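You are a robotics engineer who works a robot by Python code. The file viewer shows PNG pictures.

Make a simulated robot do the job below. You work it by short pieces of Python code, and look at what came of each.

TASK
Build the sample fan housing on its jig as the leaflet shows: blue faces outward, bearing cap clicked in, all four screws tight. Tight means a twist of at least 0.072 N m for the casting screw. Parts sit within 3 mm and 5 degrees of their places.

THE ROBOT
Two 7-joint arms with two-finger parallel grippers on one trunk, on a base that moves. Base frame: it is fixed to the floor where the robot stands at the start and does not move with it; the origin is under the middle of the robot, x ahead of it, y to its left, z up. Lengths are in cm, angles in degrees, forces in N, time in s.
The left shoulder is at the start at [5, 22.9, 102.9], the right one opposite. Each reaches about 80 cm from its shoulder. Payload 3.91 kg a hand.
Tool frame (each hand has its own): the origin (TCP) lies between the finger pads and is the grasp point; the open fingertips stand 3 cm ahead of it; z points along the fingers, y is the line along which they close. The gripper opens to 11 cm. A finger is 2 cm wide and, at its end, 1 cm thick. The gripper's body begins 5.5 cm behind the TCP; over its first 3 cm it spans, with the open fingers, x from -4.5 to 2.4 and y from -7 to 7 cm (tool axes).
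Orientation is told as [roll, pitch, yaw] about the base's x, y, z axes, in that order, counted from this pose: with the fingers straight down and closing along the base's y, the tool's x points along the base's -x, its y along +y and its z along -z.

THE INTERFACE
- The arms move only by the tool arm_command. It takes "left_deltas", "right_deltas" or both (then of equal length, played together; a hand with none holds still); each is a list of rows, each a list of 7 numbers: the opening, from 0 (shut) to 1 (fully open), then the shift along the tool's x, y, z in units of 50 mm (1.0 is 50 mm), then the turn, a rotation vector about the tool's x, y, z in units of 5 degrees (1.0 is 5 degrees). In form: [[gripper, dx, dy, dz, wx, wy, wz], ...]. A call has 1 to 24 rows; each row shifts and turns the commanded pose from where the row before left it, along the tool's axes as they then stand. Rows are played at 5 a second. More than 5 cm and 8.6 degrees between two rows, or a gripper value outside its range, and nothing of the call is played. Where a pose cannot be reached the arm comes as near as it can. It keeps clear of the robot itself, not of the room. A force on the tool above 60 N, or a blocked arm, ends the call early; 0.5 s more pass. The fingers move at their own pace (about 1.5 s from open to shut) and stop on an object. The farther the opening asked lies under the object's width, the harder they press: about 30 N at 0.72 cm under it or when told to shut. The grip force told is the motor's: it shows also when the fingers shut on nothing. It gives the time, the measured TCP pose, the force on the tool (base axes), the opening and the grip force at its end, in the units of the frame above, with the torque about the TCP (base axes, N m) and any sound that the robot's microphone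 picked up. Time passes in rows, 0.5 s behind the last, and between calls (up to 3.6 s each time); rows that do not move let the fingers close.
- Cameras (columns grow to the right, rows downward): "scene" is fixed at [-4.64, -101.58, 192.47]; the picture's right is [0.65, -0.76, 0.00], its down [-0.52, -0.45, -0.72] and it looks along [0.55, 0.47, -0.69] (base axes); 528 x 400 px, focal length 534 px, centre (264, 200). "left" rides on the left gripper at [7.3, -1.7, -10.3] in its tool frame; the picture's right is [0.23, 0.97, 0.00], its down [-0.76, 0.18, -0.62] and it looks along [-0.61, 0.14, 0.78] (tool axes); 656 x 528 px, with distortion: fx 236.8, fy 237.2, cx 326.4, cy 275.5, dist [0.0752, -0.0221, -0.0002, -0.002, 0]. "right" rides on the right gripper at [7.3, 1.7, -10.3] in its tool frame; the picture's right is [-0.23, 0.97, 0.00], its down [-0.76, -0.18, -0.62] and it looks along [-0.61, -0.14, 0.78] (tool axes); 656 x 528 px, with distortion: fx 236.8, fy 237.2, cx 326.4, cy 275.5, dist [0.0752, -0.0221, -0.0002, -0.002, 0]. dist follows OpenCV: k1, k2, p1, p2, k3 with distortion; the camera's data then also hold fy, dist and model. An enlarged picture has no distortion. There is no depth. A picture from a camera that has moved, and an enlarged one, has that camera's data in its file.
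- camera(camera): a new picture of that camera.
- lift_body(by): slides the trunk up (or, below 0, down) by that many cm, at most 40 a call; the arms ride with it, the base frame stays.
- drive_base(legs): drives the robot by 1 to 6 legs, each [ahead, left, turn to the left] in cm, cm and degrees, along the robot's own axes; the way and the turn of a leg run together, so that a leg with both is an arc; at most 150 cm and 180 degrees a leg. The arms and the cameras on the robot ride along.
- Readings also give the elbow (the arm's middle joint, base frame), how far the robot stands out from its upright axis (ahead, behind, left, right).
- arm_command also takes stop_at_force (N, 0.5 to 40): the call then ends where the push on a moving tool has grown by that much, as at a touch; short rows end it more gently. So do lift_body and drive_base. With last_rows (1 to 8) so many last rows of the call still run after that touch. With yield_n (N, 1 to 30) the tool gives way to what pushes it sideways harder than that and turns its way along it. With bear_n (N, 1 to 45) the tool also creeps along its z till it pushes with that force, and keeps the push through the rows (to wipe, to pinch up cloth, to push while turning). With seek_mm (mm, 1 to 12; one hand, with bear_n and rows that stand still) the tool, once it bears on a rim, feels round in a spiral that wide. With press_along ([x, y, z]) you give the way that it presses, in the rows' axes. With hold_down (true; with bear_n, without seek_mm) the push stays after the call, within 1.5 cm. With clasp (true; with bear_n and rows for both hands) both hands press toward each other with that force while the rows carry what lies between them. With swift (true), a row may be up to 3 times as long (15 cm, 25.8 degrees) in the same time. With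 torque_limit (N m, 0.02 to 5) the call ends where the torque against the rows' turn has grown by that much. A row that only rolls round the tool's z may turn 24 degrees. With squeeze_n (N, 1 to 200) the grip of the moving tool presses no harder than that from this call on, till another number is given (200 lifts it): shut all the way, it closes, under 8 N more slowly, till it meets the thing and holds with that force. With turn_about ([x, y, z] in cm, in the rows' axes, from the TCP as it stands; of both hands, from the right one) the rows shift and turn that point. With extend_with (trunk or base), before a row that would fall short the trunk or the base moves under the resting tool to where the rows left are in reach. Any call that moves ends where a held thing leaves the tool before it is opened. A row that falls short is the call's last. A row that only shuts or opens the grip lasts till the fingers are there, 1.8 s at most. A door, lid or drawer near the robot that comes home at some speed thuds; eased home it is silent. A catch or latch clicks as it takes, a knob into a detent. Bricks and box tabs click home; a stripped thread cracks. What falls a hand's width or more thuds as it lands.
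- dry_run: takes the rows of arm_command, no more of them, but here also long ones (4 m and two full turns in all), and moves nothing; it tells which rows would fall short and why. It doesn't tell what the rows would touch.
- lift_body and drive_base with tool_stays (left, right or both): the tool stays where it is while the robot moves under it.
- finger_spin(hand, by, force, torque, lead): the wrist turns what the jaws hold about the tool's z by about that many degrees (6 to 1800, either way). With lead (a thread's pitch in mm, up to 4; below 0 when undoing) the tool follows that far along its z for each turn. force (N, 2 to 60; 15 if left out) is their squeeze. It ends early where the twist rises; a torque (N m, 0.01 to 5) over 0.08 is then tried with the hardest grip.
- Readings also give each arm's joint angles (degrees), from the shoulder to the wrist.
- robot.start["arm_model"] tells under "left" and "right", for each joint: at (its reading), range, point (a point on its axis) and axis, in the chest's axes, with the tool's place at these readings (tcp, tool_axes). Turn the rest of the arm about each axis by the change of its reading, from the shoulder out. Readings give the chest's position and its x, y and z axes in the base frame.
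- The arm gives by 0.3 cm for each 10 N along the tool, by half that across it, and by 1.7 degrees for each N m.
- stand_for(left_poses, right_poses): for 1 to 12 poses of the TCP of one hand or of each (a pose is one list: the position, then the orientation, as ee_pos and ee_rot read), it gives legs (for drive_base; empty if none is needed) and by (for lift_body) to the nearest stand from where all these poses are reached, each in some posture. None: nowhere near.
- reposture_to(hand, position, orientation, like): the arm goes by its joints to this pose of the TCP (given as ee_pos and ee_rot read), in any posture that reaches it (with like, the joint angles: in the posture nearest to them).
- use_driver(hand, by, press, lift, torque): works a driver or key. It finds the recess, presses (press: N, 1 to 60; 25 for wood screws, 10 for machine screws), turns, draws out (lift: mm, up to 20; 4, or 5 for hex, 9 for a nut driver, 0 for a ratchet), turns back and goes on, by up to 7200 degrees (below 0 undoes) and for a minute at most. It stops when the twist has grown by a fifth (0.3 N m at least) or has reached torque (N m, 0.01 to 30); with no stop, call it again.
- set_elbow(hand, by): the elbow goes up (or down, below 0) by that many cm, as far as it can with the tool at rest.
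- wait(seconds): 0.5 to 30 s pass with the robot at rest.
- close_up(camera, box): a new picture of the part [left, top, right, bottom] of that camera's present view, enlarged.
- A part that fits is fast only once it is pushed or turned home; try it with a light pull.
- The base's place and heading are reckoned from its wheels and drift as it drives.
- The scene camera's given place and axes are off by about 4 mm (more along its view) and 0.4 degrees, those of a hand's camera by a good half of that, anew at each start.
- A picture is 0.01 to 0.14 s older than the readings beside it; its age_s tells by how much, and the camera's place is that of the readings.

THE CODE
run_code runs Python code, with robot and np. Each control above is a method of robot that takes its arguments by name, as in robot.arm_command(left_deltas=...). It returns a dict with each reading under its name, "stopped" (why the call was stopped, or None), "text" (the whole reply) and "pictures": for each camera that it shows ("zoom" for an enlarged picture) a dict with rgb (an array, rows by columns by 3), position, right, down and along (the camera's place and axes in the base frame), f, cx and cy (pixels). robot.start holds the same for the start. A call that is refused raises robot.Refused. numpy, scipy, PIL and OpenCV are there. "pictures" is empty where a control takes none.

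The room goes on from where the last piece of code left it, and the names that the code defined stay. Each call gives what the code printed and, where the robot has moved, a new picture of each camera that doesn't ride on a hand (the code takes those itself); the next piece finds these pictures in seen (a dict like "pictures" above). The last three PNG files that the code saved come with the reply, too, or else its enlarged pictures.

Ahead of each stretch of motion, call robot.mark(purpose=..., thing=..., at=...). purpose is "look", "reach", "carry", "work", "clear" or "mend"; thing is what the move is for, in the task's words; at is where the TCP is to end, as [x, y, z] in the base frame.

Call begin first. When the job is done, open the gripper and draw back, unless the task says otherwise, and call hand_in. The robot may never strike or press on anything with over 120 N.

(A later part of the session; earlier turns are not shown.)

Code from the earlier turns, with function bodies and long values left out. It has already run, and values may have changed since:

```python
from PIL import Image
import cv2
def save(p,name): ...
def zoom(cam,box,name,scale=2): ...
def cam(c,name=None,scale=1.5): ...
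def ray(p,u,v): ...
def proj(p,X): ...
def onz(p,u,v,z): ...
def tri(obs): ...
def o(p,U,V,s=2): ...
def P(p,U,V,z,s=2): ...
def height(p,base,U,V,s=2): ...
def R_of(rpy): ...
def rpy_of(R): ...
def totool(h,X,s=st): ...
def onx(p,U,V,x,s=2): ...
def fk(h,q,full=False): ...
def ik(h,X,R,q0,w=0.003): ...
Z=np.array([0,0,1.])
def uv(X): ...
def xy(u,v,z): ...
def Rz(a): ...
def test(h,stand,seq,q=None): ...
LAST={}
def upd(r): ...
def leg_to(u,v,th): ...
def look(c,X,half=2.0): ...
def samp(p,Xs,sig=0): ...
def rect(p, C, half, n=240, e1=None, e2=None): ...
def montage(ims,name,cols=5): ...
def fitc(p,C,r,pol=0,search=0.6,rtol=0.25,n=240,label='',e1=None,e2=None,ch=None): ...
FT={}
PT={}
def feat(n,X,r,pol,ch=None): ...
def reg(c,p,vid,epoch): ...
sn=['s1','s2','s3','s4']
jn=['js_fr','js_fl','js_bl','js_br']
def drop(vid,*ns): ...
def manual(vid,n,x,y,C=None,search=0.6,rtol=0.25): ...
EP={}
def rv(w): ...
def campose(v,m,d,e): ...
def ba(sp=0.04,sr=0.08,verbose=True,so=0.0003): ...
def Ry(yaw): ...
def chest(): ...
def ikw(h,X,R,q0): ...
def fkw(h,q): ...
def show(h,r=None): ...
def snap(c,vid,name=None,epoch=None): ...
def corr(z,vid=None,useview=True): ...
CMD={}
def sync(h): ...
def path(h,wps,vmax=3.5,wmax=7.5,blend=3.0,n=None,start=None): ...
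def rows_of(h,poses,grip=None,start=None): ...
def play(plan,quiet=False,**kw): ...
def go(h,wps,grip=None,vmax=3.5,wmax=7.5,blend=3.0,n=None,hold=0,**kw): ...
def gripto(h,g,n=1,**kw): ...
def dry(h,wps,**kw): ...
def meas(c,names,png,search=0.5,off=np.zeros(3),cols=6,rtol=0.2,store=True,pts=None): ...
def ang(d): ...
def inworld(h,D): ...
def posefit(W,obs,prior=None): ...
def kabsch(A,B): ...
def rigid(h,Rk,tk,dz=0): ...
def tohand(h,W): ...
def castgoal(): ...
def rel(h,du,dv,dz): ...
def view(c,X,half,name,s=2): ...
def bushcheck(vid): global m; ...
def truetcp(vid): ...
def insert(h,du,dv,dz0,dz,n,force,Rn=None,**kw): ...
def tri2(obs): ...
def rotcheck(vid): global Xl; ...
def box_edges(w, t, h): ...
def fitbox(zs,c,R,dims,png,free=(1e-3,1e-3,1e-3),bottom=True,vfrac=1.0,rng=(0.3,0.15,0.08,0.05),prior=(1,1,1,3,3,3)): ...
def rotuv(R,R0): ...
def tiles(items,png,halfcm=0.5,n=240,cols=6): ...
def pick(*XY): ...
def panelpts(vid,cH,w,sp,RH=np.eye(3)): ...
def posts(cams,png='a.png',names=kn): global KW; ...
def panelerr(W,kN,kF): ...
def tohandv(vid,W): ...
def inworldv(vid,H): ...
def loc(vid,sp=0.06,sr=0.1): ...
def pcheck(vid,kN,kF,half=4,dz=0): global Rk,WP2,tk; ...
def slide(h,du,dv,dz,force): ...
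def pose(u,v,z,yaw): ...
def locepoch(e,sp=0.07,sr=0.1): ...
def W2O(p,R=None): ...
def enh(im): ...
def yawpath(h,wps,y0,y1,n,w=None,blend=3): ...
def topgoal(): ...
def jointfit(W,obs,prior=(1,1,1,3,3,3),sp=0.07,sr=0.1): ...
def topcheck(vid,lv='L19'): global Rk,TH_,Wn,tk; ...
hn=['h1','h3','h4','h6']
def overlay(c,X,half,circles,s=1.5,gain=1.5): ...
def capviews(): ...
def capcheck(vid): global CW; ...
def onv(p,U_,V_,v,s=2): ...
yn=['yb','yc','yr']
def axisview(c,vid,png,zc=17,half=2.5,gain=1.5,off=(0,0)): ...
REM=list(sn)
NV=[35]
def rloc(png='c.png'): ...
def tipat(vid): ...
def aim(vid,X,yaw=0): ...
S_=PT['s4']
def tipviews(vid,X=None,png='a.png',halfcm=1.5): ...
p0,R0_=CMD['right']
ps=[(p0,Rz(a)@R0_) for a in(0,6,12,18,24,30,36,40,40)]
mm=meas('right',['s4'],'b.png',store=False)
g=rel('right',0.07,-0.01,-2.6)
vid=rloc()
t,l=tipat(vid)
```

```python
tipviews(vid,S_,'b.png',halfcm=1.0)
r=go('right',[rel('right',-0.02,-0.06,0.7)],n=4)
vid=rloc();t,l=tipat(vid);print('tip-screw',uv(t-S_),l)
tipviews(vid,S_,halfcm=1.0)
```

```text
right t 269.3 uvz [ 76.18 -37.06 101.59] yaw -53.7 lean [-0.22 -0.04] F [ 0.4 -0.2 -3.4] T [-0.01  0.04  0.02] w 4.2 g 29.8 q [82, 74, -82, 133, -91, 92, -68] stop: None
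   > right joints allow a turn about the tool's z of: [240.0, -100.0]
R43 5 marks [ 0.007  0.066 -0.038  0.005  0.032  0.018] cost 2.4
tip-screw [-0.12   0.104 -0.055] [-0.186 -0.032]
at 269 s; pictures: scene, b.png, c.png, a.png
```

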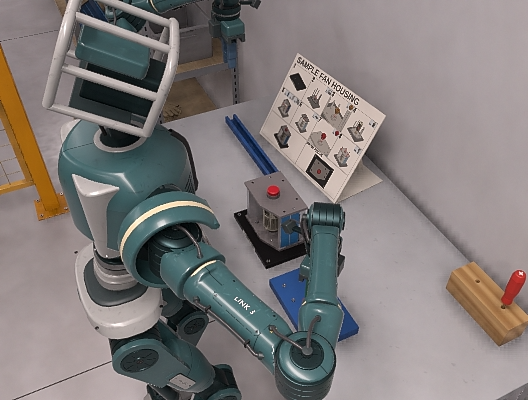

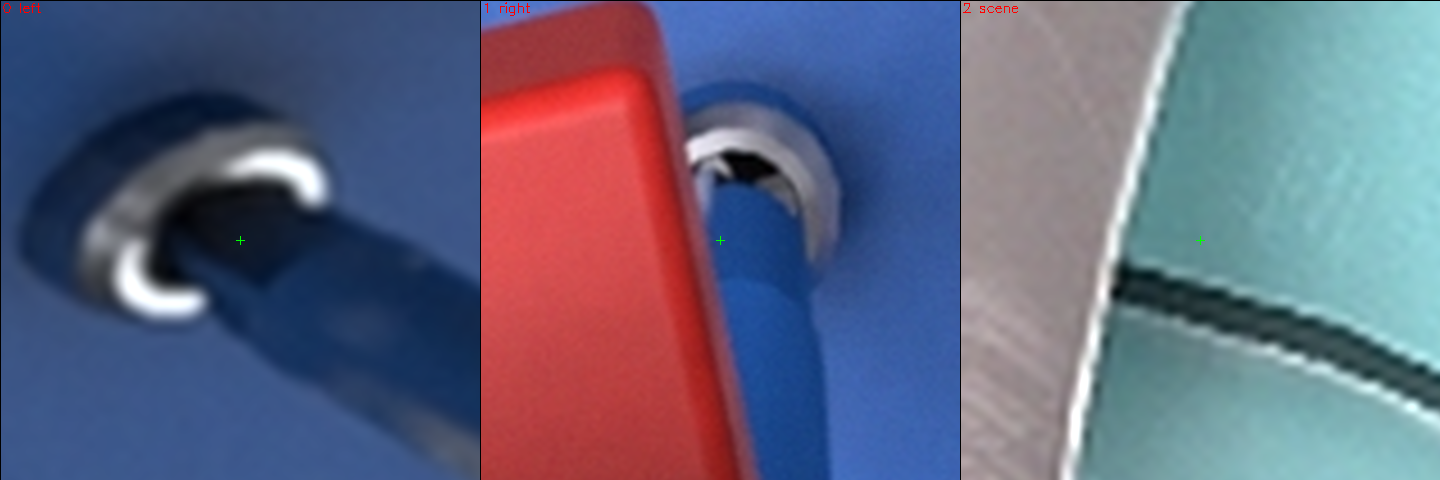

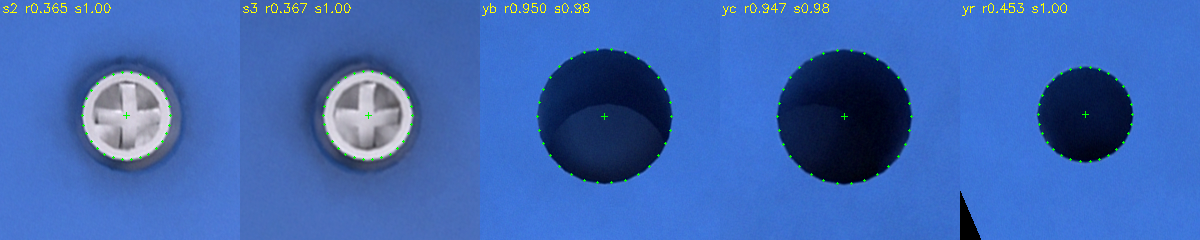

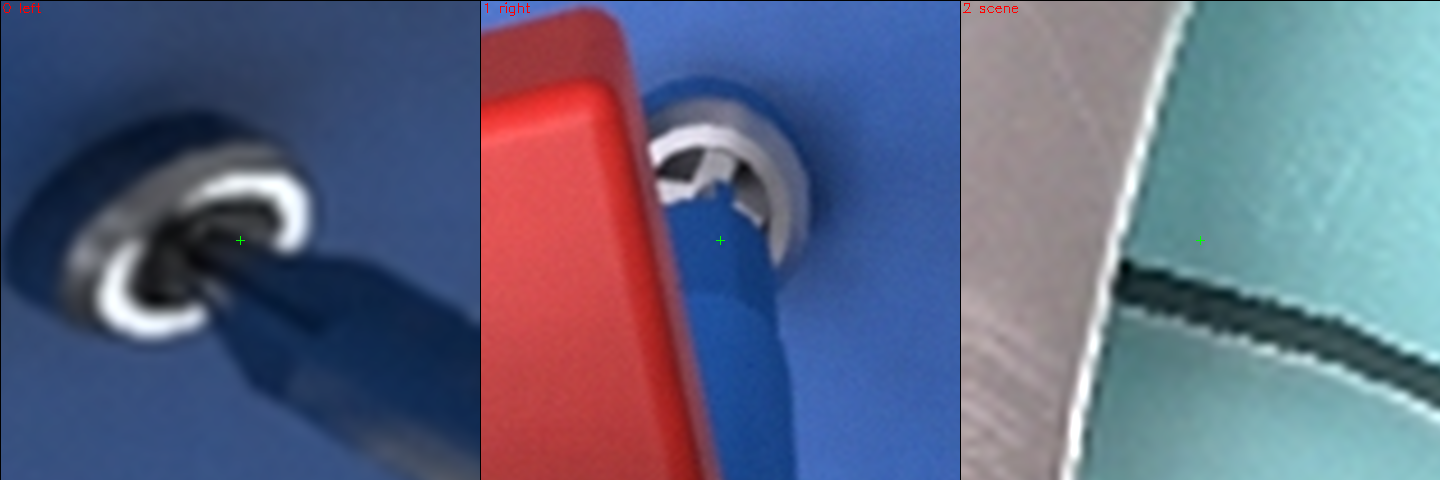

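```python
robot.mark(purpose='clear',thing='casting screw 1',at=xy(78,-39,111).tolist())
p0,R0_=CMD['right']
r=go('right',[(p0+3*Z,R0_),(p0+xy(2,-2,9.5),Ry(0))],blend=1.5)
robot.mark(purpose='reach',thing='casting screw 1',at=(PT['s1']+2.65*Z).tolist())
lg=leg_to(44,-25,0);print(lg)
r=upd(robot.drive_base(legs=[lg]));sync('left');sync('right');show('right');show('left');print(r['robot x, y, heading'],uv(np.r_[r['robot x, y, heading'][:2],0]))
EPOCH=5;EP[5]=EP[4].copy()
snap('right','R50','a.png');snap('left','L22','b.png')
meas('right',jn+REM+yn,'c.png',search=0.9);meas('left',jn+REM+yn,'c.png',search=0.9);locepoch(5)
a=meas('right',['s4'],'c.png',store=False);b=meas('left',['s4'],'c.png',store=False);X,e=tri2([('R50',a['s4'][1]),('L22',b['s4'][1])]);print('s4',uv(X-PT['s4']),e)
for n in sn: dry('left',[W2O(PT[n]+20*Z,Ry(180)),W2O(PT[n]+2.6*Z,Ry(180))],n=6)
for n in hn: dry('left',[W2O(PT[n]+4*Z,Ry(180))],n=4)
```

```text
right t 271.8 uvz [ 78.1  -39.36 111.17] yaw -0.2 lean [-0.4  0.2] F [-0.1  0.4 -3.3] T [-0.01 -0.01  0.01] w 4.2 g 29.5 q [90, 72, -70, 124, -78, 106, -127] stop: None
   > right joints allow a turn about the tool's z of: [300.0, -40.0]
[0.19414705517684136, -16.020635158901193, 0.7999999999999972]
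right t 274.1 uvz [ 78.66 -54.41 111.29] yaw 0.5 lean [-0.4  0.2] F [ 1.1  0.4 -2.9] T [ 0.03 -0.01 -0.01] w 4.2 g 29.9 q [90, 72, -70, 124, -78, 106, -127] stop: None
left t 274.1 uvz [ 81.68   7.02 123.94] yaw -179.6 lean [ 0.1 -0.1] F [-1.1 -0.3 -0.1] T [ 0.   -0.01  0.  ] w 2.18 g 0.0 q [132, 63, -101, 105, -64, 111, 45] stop: None
[30.28, -39.95, -23.4] [ 43.741 -24.486   0.   ]
epoch 5 [ 0.095 -0.173  0.013] cost 22.5 L22 9 [-0.063 -0.029 -0.022 -0.006  0.038  0.019]
s4 [-0.098  0.077  0.039] [0.01, 0.01]
every row is in reach
every row is in reach
every row is in reach
every row is in reach
every row is in reach
every row is in reach
every row is in reach
every row is in reach
at 274 s; pictures: scene, a.png, b.png, c.png
```

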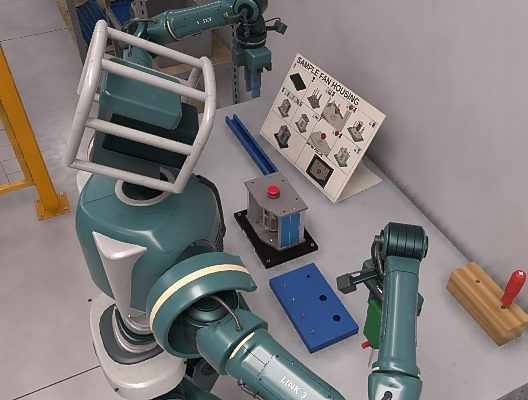

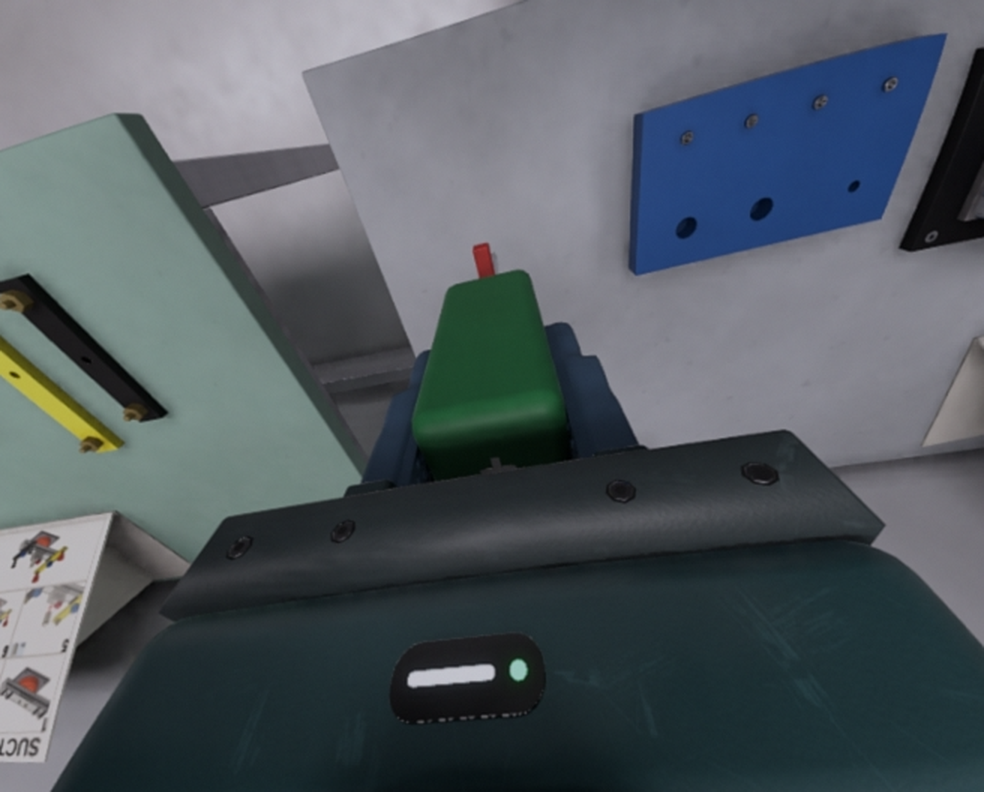

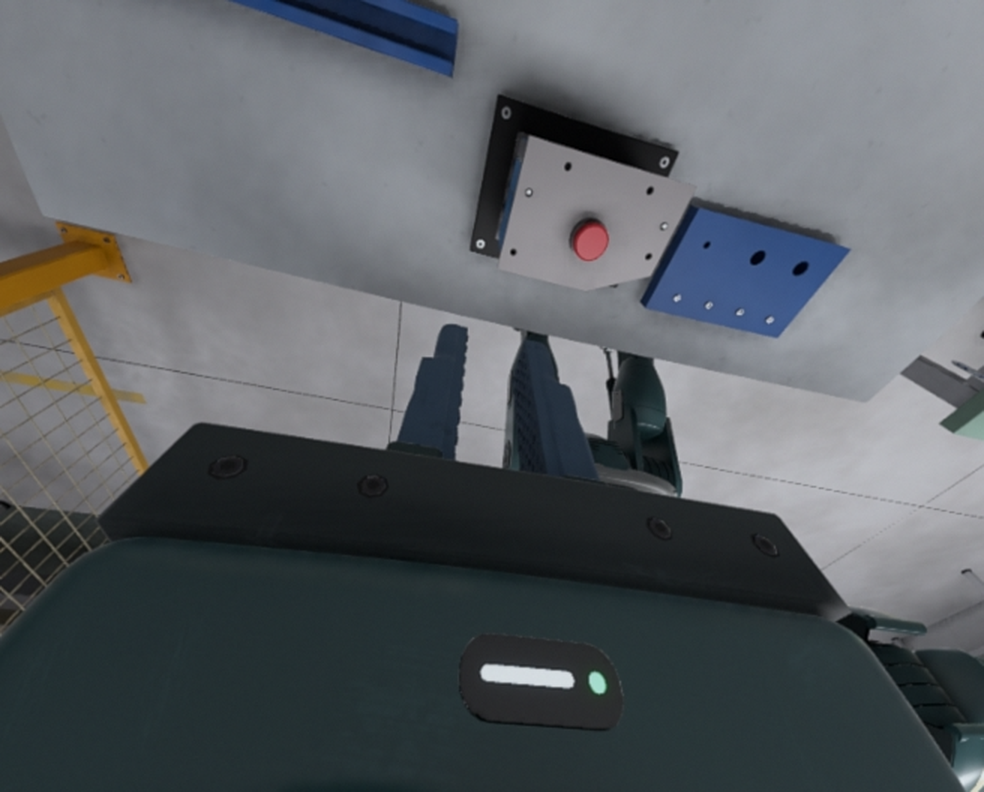

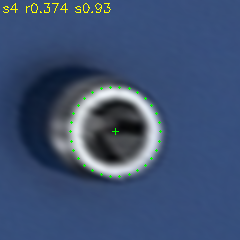

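```python
show('left');show('right')
print(PT.keys())
print(FT)
```

```text
left t 274.1 uvz [ 81.68   7.02 123.94] yaw -179.6 lean [ 0.1 -0.1] F [-1.1 -0.3 -0.1] T [ 0.   -0.01  0.  ] w 2.18 g 0.0 q [132, 63, -101, 105, -64, 111, 45] stop: None
right t 274.1 uvz [ 78.66 -54.41 111.29] yaw 0.5 lean [-0.4  0.2] F [ 1.1  0.4 -2.9] T [ 0.03 -0.01 -0.01] w 4.2 g 29.9 q [90, 72, -70, 124, -78, 106, -127] stop: None
dict_keys(['js_fr', 'js_fl', 'js_bl', 'js_br', 'pinB', 'pinS', 's1', 's2', 's3', 's4', 'bush', 'cap', 'rtop', 't3', 't2', 't1', 't6', 't5', 't4', 'c1', 'c3', 'c4', 'c6', 'cB', 'cS', 'cboss', 'c2', 'c5', 'k1', 'k3', 'k4', 'k6', 'kboss', 'rtip', 'kbush', 'k2', 'k5', 'tboss', 'h1', 'h3', 'h4', 'h6', 'rhole', 'dhole', 'yb', 'yc', 'yr'])
{'js_fr': (0.495, 1, None), 'js_fl': (0.495, 1, None), 'js_bl': (0.495, 1, None), 'js_br': (0.495, 1, None), 'pinB': (0.33, 1, None), 'pinS': (0.18, 1, None), 's1': (0.33, 1, (1, 0, -0.6)), 's2': (0.33, 1, (1, 0, -0.6)), 's3': (0.33, 1, (1, 0, -0.6)), 's4': (0.33, 1, (1, 0, -0.6)), 'bush': (1.5, 1, (1, 0, -1)), 'cap': (1.6, 1, (1, 0, 0)), 'rtop': (2.8, 1, None), 't3': (0.33, -1, None), 't2': (0.33, -1, None), 't1': (0.33, -1, None), 't6': (0.33, -1, None), 't5': (0.33, -1, None), 't4': (0.33, -1, None), 'c1': (0.22, -1, None), 'c3': (0.22, -1, None), 'c4': (0.22, -1, None), 'c6': (0.22, -1, None), 'cB': (0.55, -1, None), 'cS': (0.4, -1, None), 'cboss': (1.7, 0, None), 'c2': (0.17, 1, None), 'c5': (0.17, 1, None), 'k1': (0.235, -1, None), 'k3': (0.235, -1, None), 'k4': (0.235, -1, None), 'k6': (0.235, -1, None), 'kboss': (1.8, 0, None), 'rtip': (0.3, 0, None), 'kbush': (1.5, 1, (1, 0, -1)), 'k2': (0.17, 1, None), 'k5': (0.17, 1, None), 'tboss': (1.8, 0, None), 'h1': (0.32, -1, None), 'h3': (0.32, -1, None), 'h4': (0.32, -1, None), 'h6':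 (0.32, -1, None), 'rhole': (0.5, -1, None), 'dhole': (0.5, -1, None), 'yb': (0.92, -1, None), 'yc': (0.92, -1, None), 'yr': (0.46, -1, None)}
at 274 s; pictures: none, as the robot has not moved
```

```python
cam('scene','a.png');cam('left','b.png');cam('right','c.png')
```

```text
at 274 s; pictures: a.png, b.png, c.png
```

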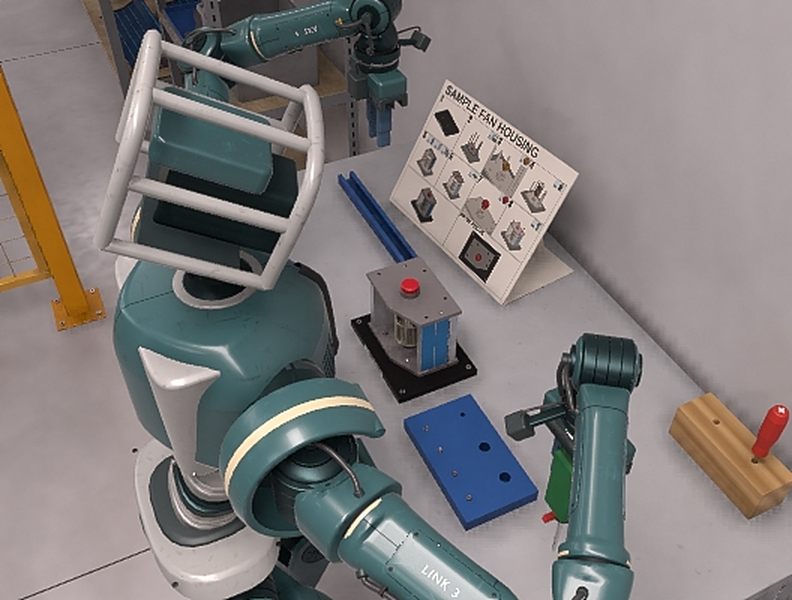

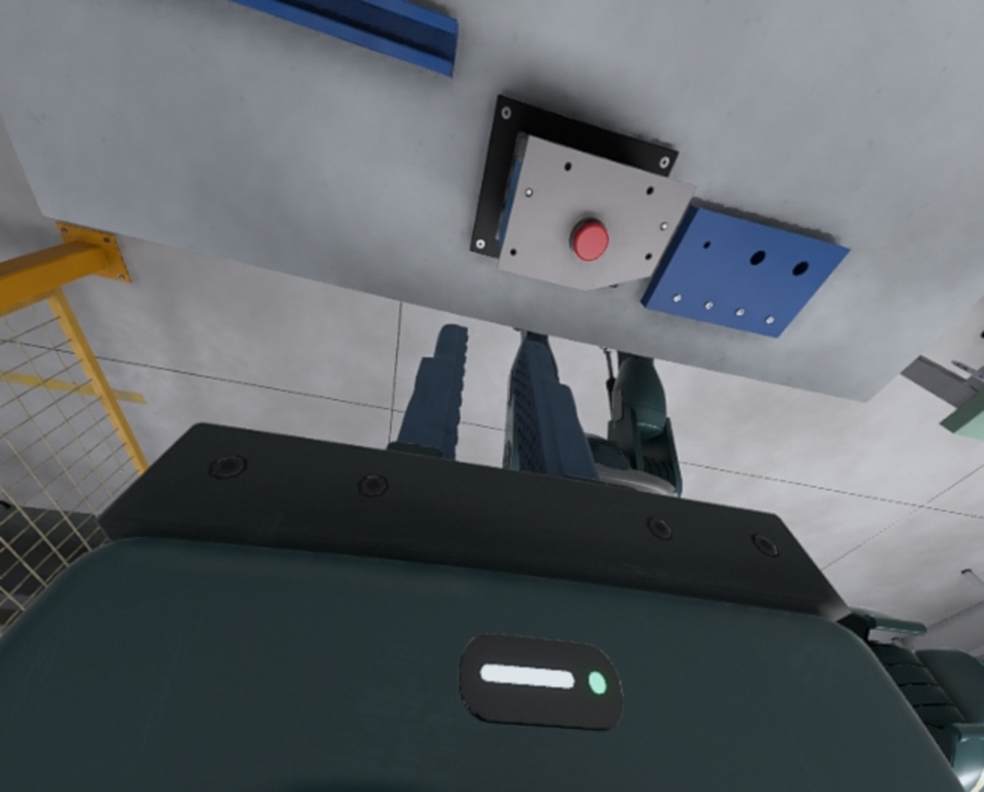

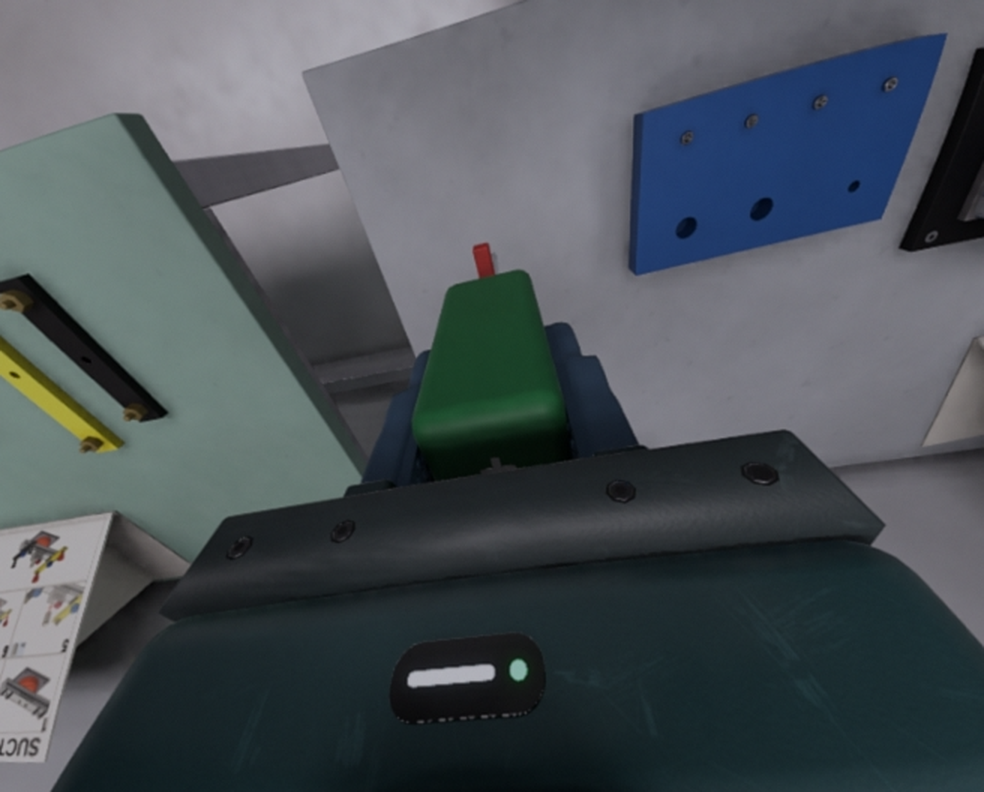

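```python
z=robot.close_up(camera='scene',box=[250,50,400,205])['pictures']['zoom'];Image.fromarray(z['rgb']).resize((z['rgb'].shape[1]*2,z['rgb'].shape[0]*2),Image.LANCZOS).save('a.png')
z=robot.close_up(camera='scene',box=[295,125,383,192])['pictures']['zoom'];Image.fromarray(z['rgb']).resize((z['rgb'].shape[1]*2,z['rgb'].shape[0]*2),Image.LANCZOS).save('b.png')
snap('right','R51');view('right',PT['s2'],6,'c.png')
print([ (k,uv(PT[k]).round(2)) for k in sn+hn]); print(REM,hn,yn,jn,NV)
```

```text
[('s1', array([ 76.24, -22.22,  83.  ])), ('s2', array([ 76.23, -27.23,  83.  ])), ('s3', array([ 76.21, -32.24,  83.  ])), ('s4', array([ 76.2 , -37.24,  83.  ])), ('h1', array([87.54, -6.84, 95.19])), ('h3', array([82.42, -9.61, 95.19])), ('h4', array([79.78,  4.01, 95.19])), ('h6', array([87.58,  1.17, 95.19]))]
['s1', 's2', 's3'] ['h1', 'h3', 'h4', 'h6'] ['yb', 'yc', 'yr'] ['js_fr', 'js_fl', 'js_bl', 'js_br'] [43]
at 274 s; pictures: a.png, b.png, c.png
```

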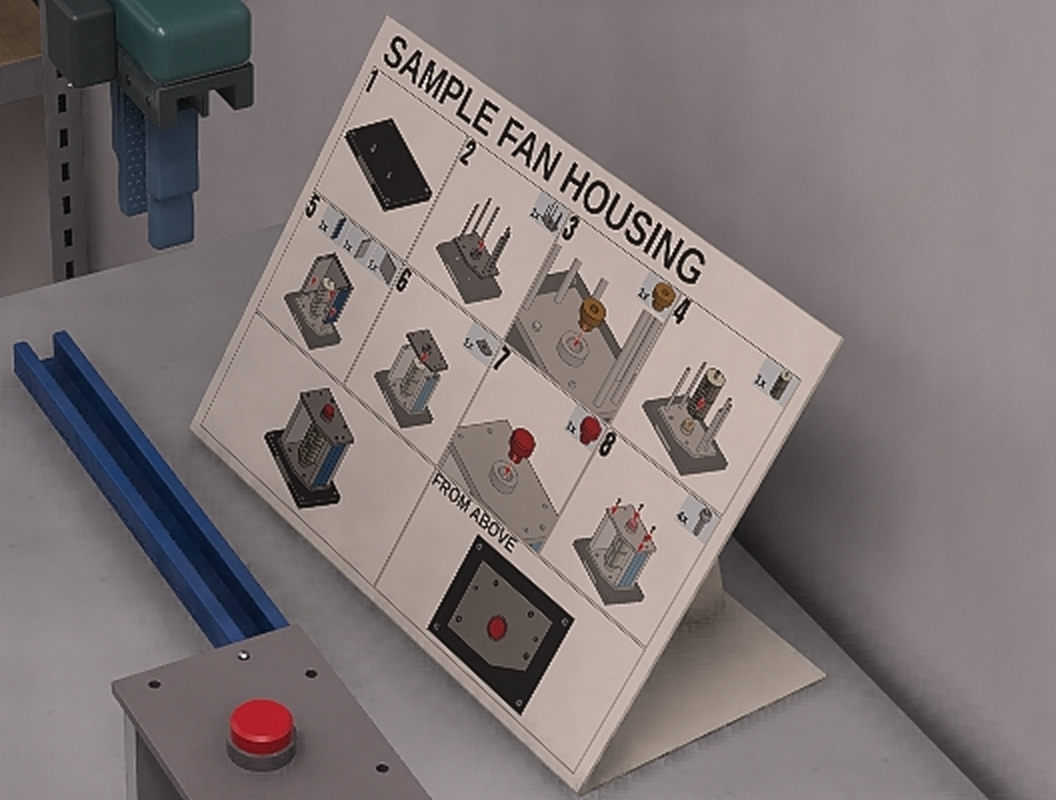

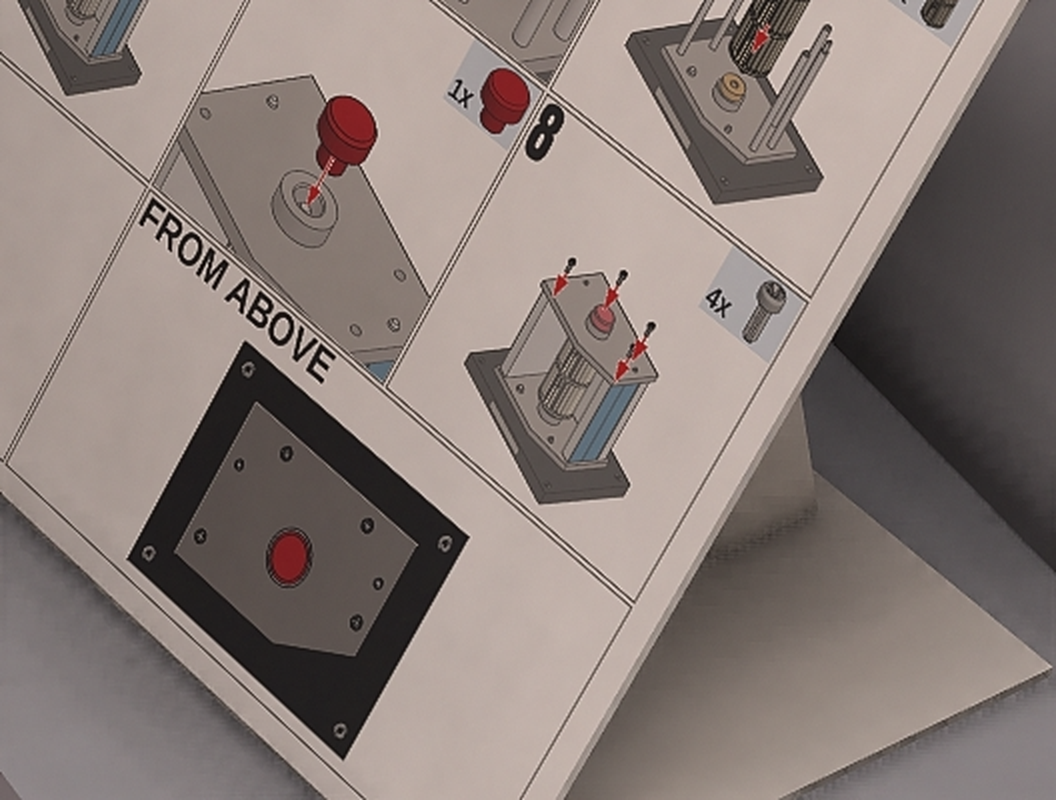

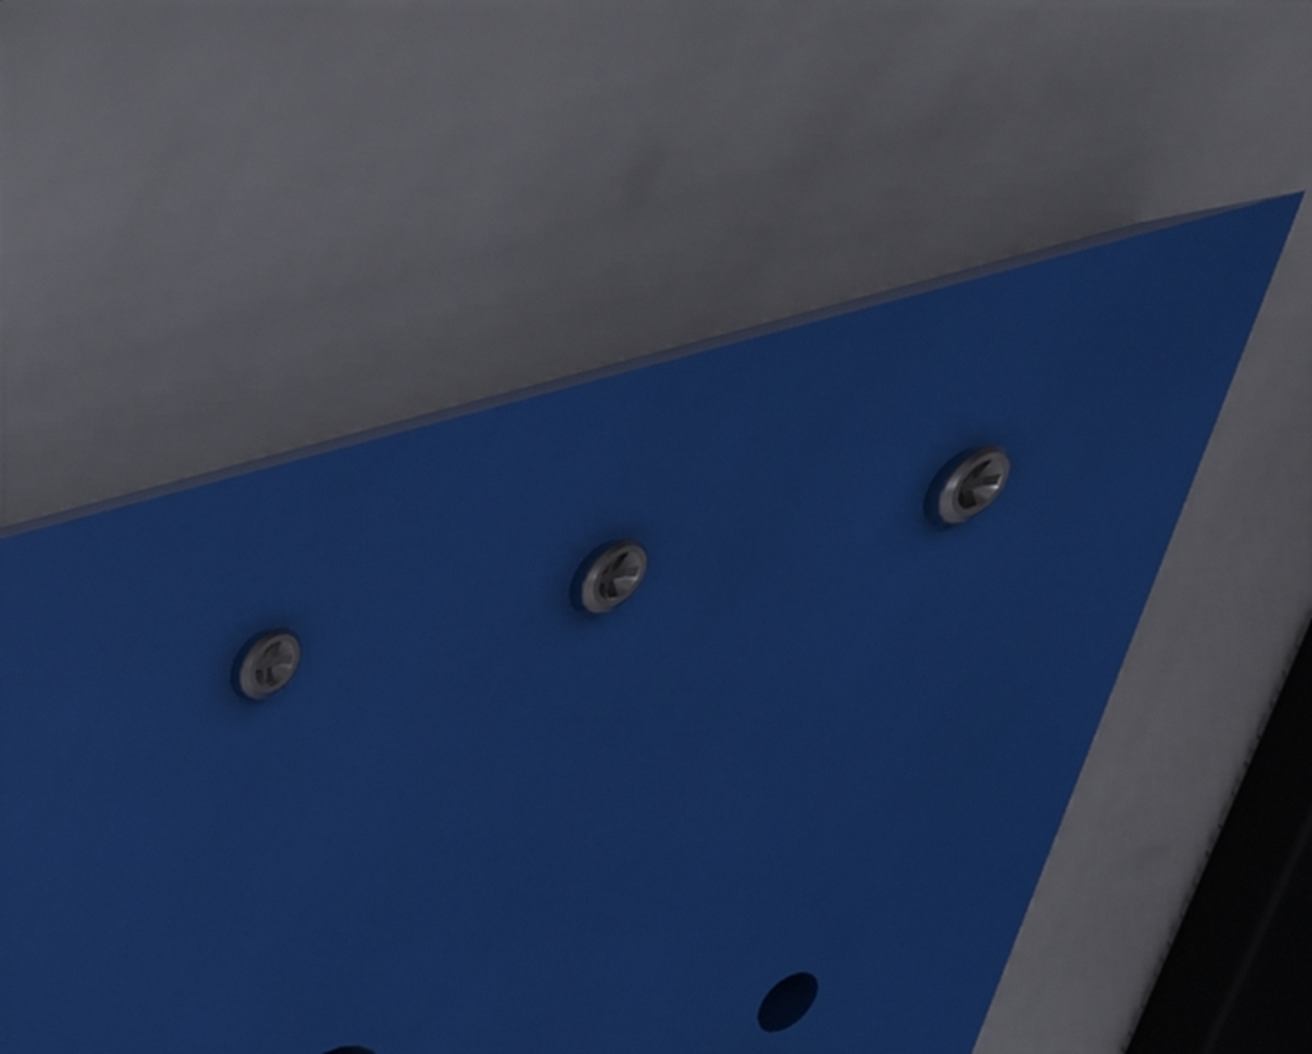

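```python
NL=[22];NV[0]=52
def lloc(png='c.png',extra=[]):
    NL[0]+=1;vid='L%d'%NL[0];snap('left',vid);m=meas('left',jn+REM+yn+extra,png);loc(vid);return vid
def cmdfor(h,vid,pg,Rg):
    p,R=truetcp(vid);pc,Rc=CMD[h]
    return pc+W2O(pg)[0]-W2O(p)[0],Rg@R.T@Rc
s=uv(PT['s1'])
robot.mark(purpose='reach',thing='casting screw 1',at=W2O(xy(s[0],s[1],85.7))[0].tolist())
Rl=W2O(xy(0,0,0),Ry(180))[1]
go('left',[(W2O(xy(s[0],s[1],106))[0],Rl),(W2O(xy(s[0],s[1],87.2))[0],Rl)],grip=0.2,vmax=3.8,blend=9)
v=lloc('a.png');p,R=truetcp(v);print(uv(p),np.degrees(uv(R[:,2]))[:2])
view('left',PT['s1'],4,'b.png')
NV[0]+=1;snap('right','R%d'%NV[0]);view('right',PT['s1']+np.array([0,0,1]),4,'c.png')
```

```text
left t 277.7 uvz [ 76.05 -21.98  87.11] yaw 179.9 lean [0.1 0.2] F [-0.3  0.2 -0.3] T [ 0.03 -0.01  0.06] w 2.18 g 0.1 q [95, 12, -124, 113, -99, 58, 102] stop: None
   > left joints allow a turn about the tool's z of: [270.0, -70.0]
L23 7 marks [-0.148 -0.098 -0.066 -0.005  0.009 -0.078] cost 6.8
[ 76.055 -22.211  87.201] [0.154 0.06 ]
at 278 s; pictures: scene, a.png, b.png, c.png
```

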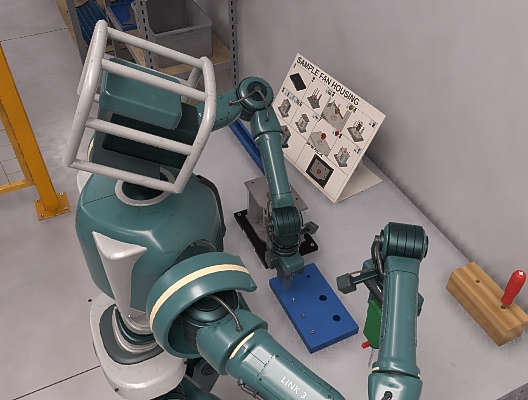

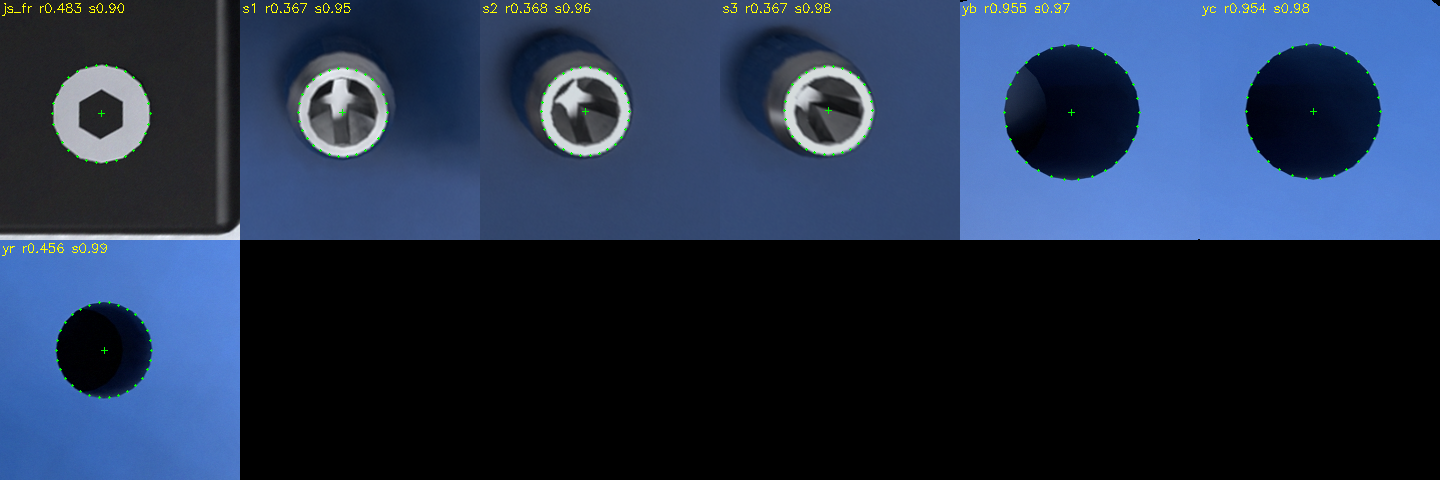

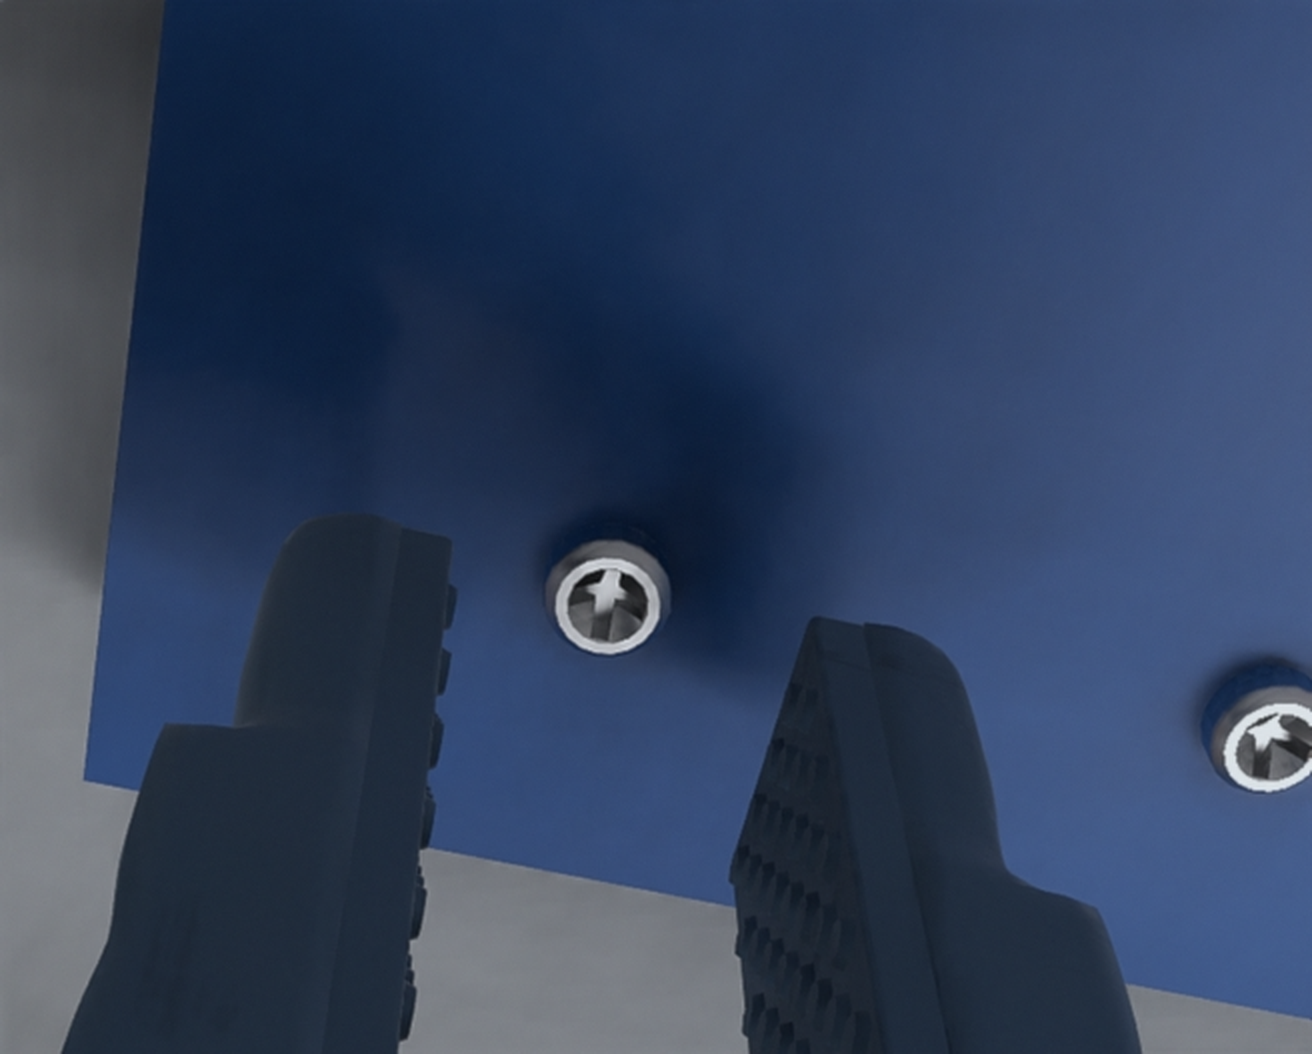

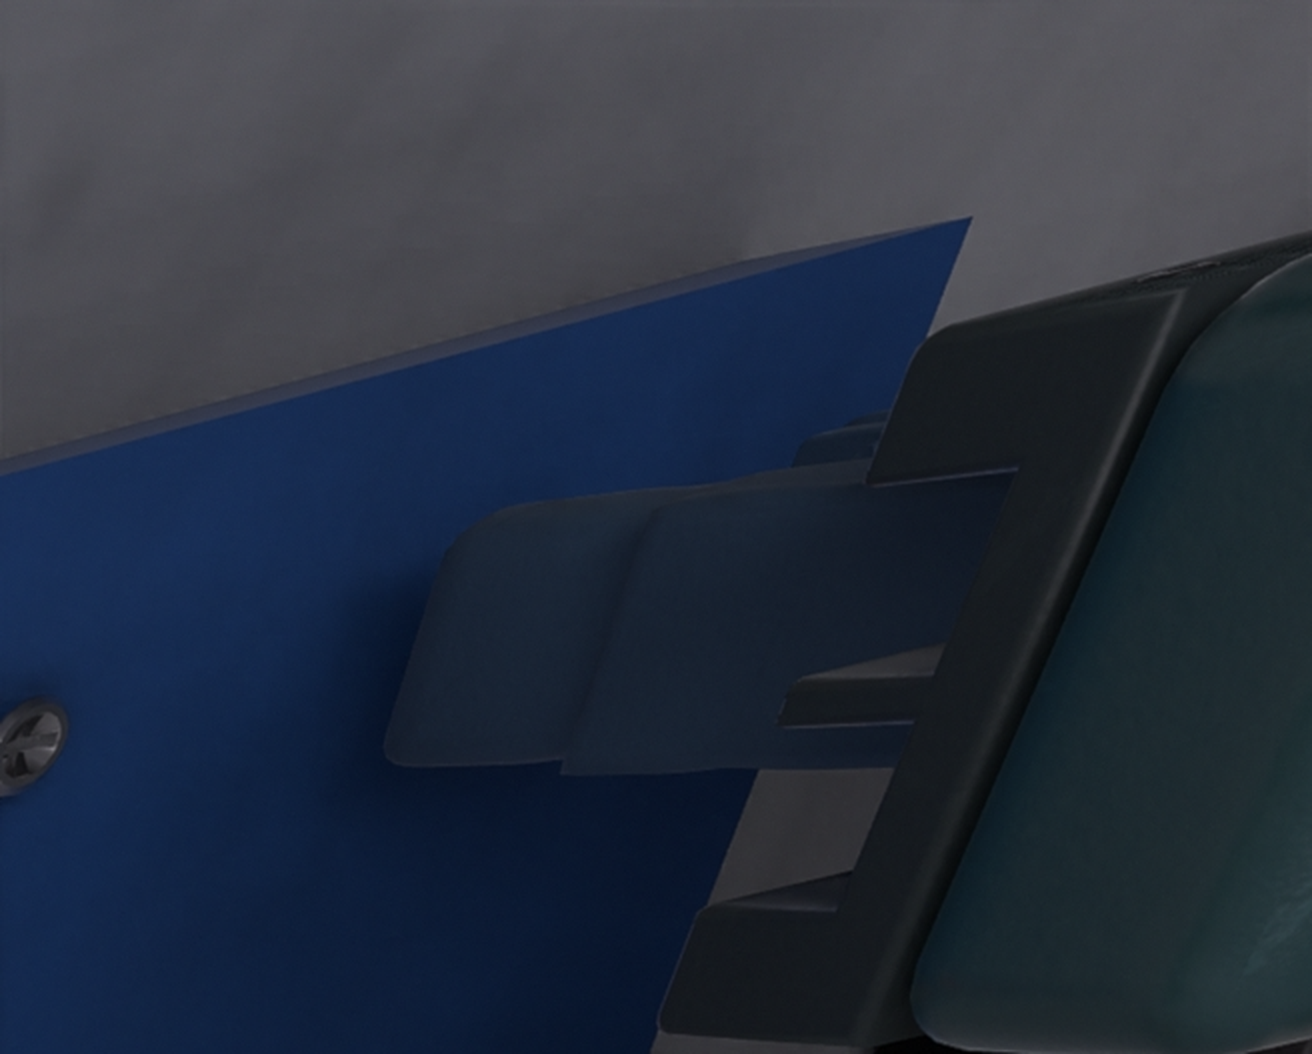

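```python
p,R=truetcp('L23');w=LAST['left_width']/2
z=corr(look('left',p+R@[0,0,3],2))
im=np.ascontiguousarray(np.array(Image.fromarray(np.clip(z['rgb']*2.0,0,255).astype(np.uint8)).resize((1312,1056),Image.LANCZOS)))
for y in(-w,w):
    for x in(-1,1):
        for zz in (3,2,1):
            q=proj(z,p+R@[x,y,zz])*2;cv2.drawMarker(im,tuple(int(round(a)) for a in q),(255,0,0) if x>0 else (255,255,0),cv2.MARKER_CROSS,12)
Image.fromarray(im).save('a.png')
snap('scene','S1');view('scene',PT['s1']+[0,0,2],3,'b.png')
```

```text
at 278 s; pictures: a.png, b.png
```

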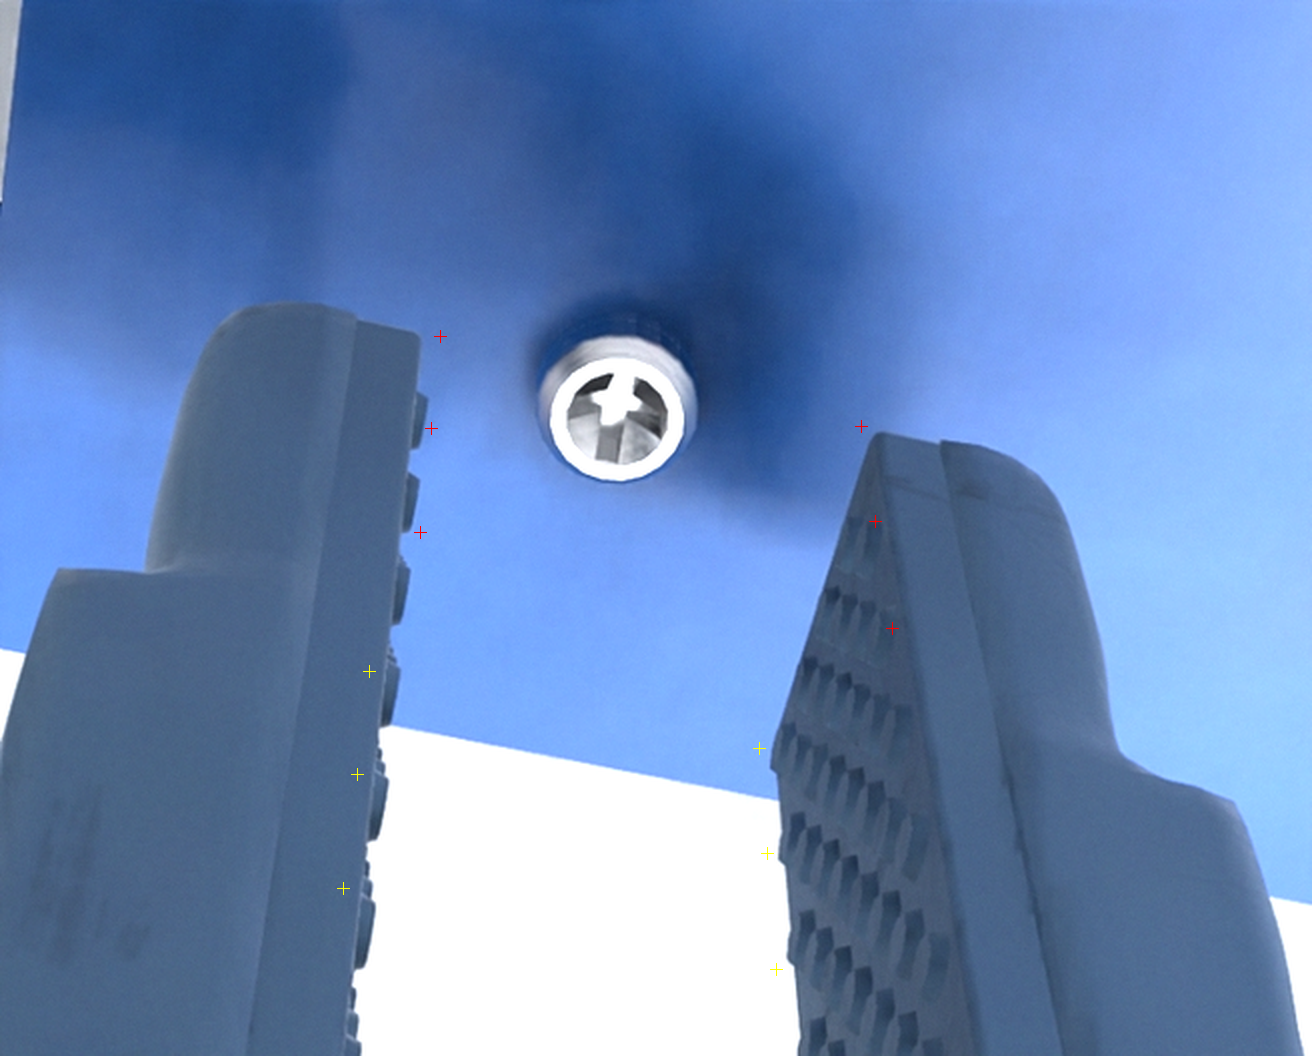

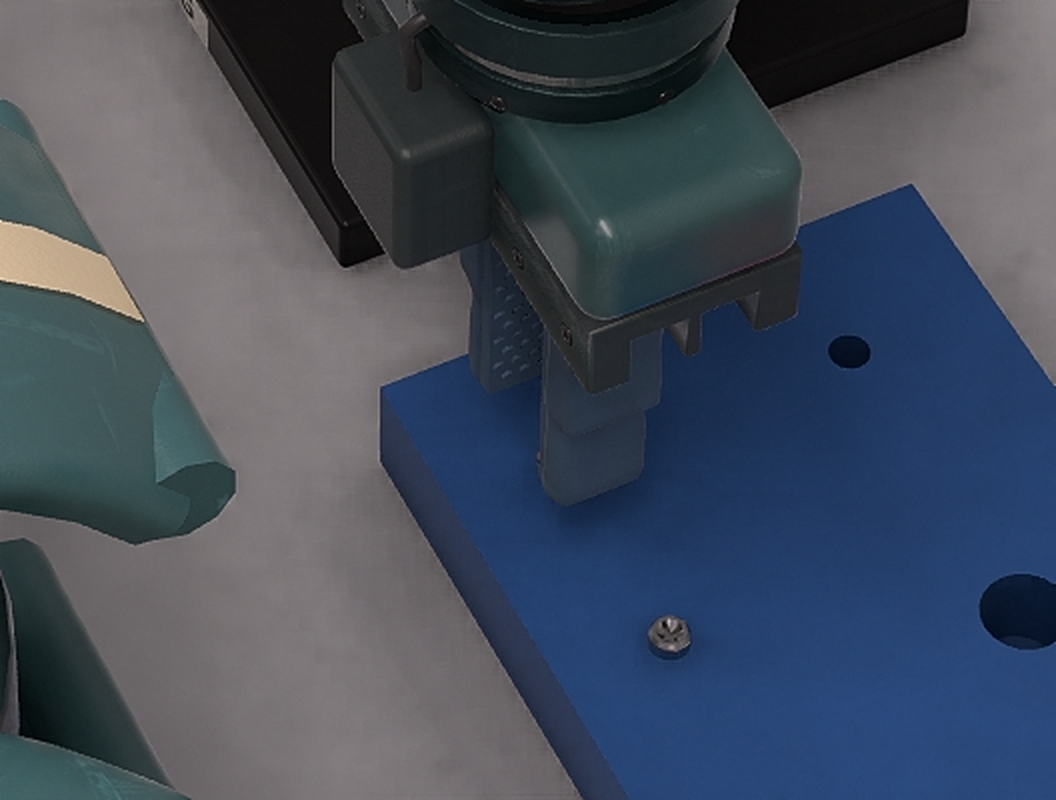

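```python
def descend(vid,X,z,force=2.0,grip=None,fine=0.3,yaw=180):
    pg,Rg=cmdfor('left',vid,np.r_[X[:2],z],Ry(yaw));p0=CMD['left'][0];d=p0[2]-pg[2]
    ps=[]
    k=max(1,int(np.ceil((d-fine)/0.5)))
    for i in range(k):
        t=(i+1)/k;tt=min(1,t*1.5);ps.append((np.r_[p0[:2]+(pg-p0)[:2]*tt,p0[2]-(d-fine)*t],Rg))
    ps+=[(pg+[0,0,fine*t],Rg) for t in(0.5,0.2,0)]
    return play({'left':(ps,grip)},stop_at_force=force)
descend('L23',PT['s1'],85.62,grip=0.15)
v=lloc('a.png');p,R=truetcp(v);print(uv(p),np.degrees(uv(R[:,2]))[:2])
view('left',PT['s1'],2,'b.png',1)
NV[0]+=1;snap('right','R%d'%NV[0]);view('right',PT['s1']+np.array([0,0,0]),3,'c.png',1)
```

```text
left t 279.1 uvz [ 76.23 -22.16  85.68] yaw -179.9 lean [ 0.  -0.1] F [0.1 0.3 0.3] T [-0.03  0.04  0.01] w 1.69 g 0.0 q [93, 11, -125, 111, -101, 57, 102] stop: None
   > left joints allow a turn about the tool's z of: [270.0, -70.0]
L24 7 marks [-0.15  -0.139  0.049 -0.039 -0.06  -0.121] cost 8.4
[ 76.252 -22.246  85.712] [ 0.017 -0.208]
at 279 s; pictures: scene, a.png, b.png, c.png
```

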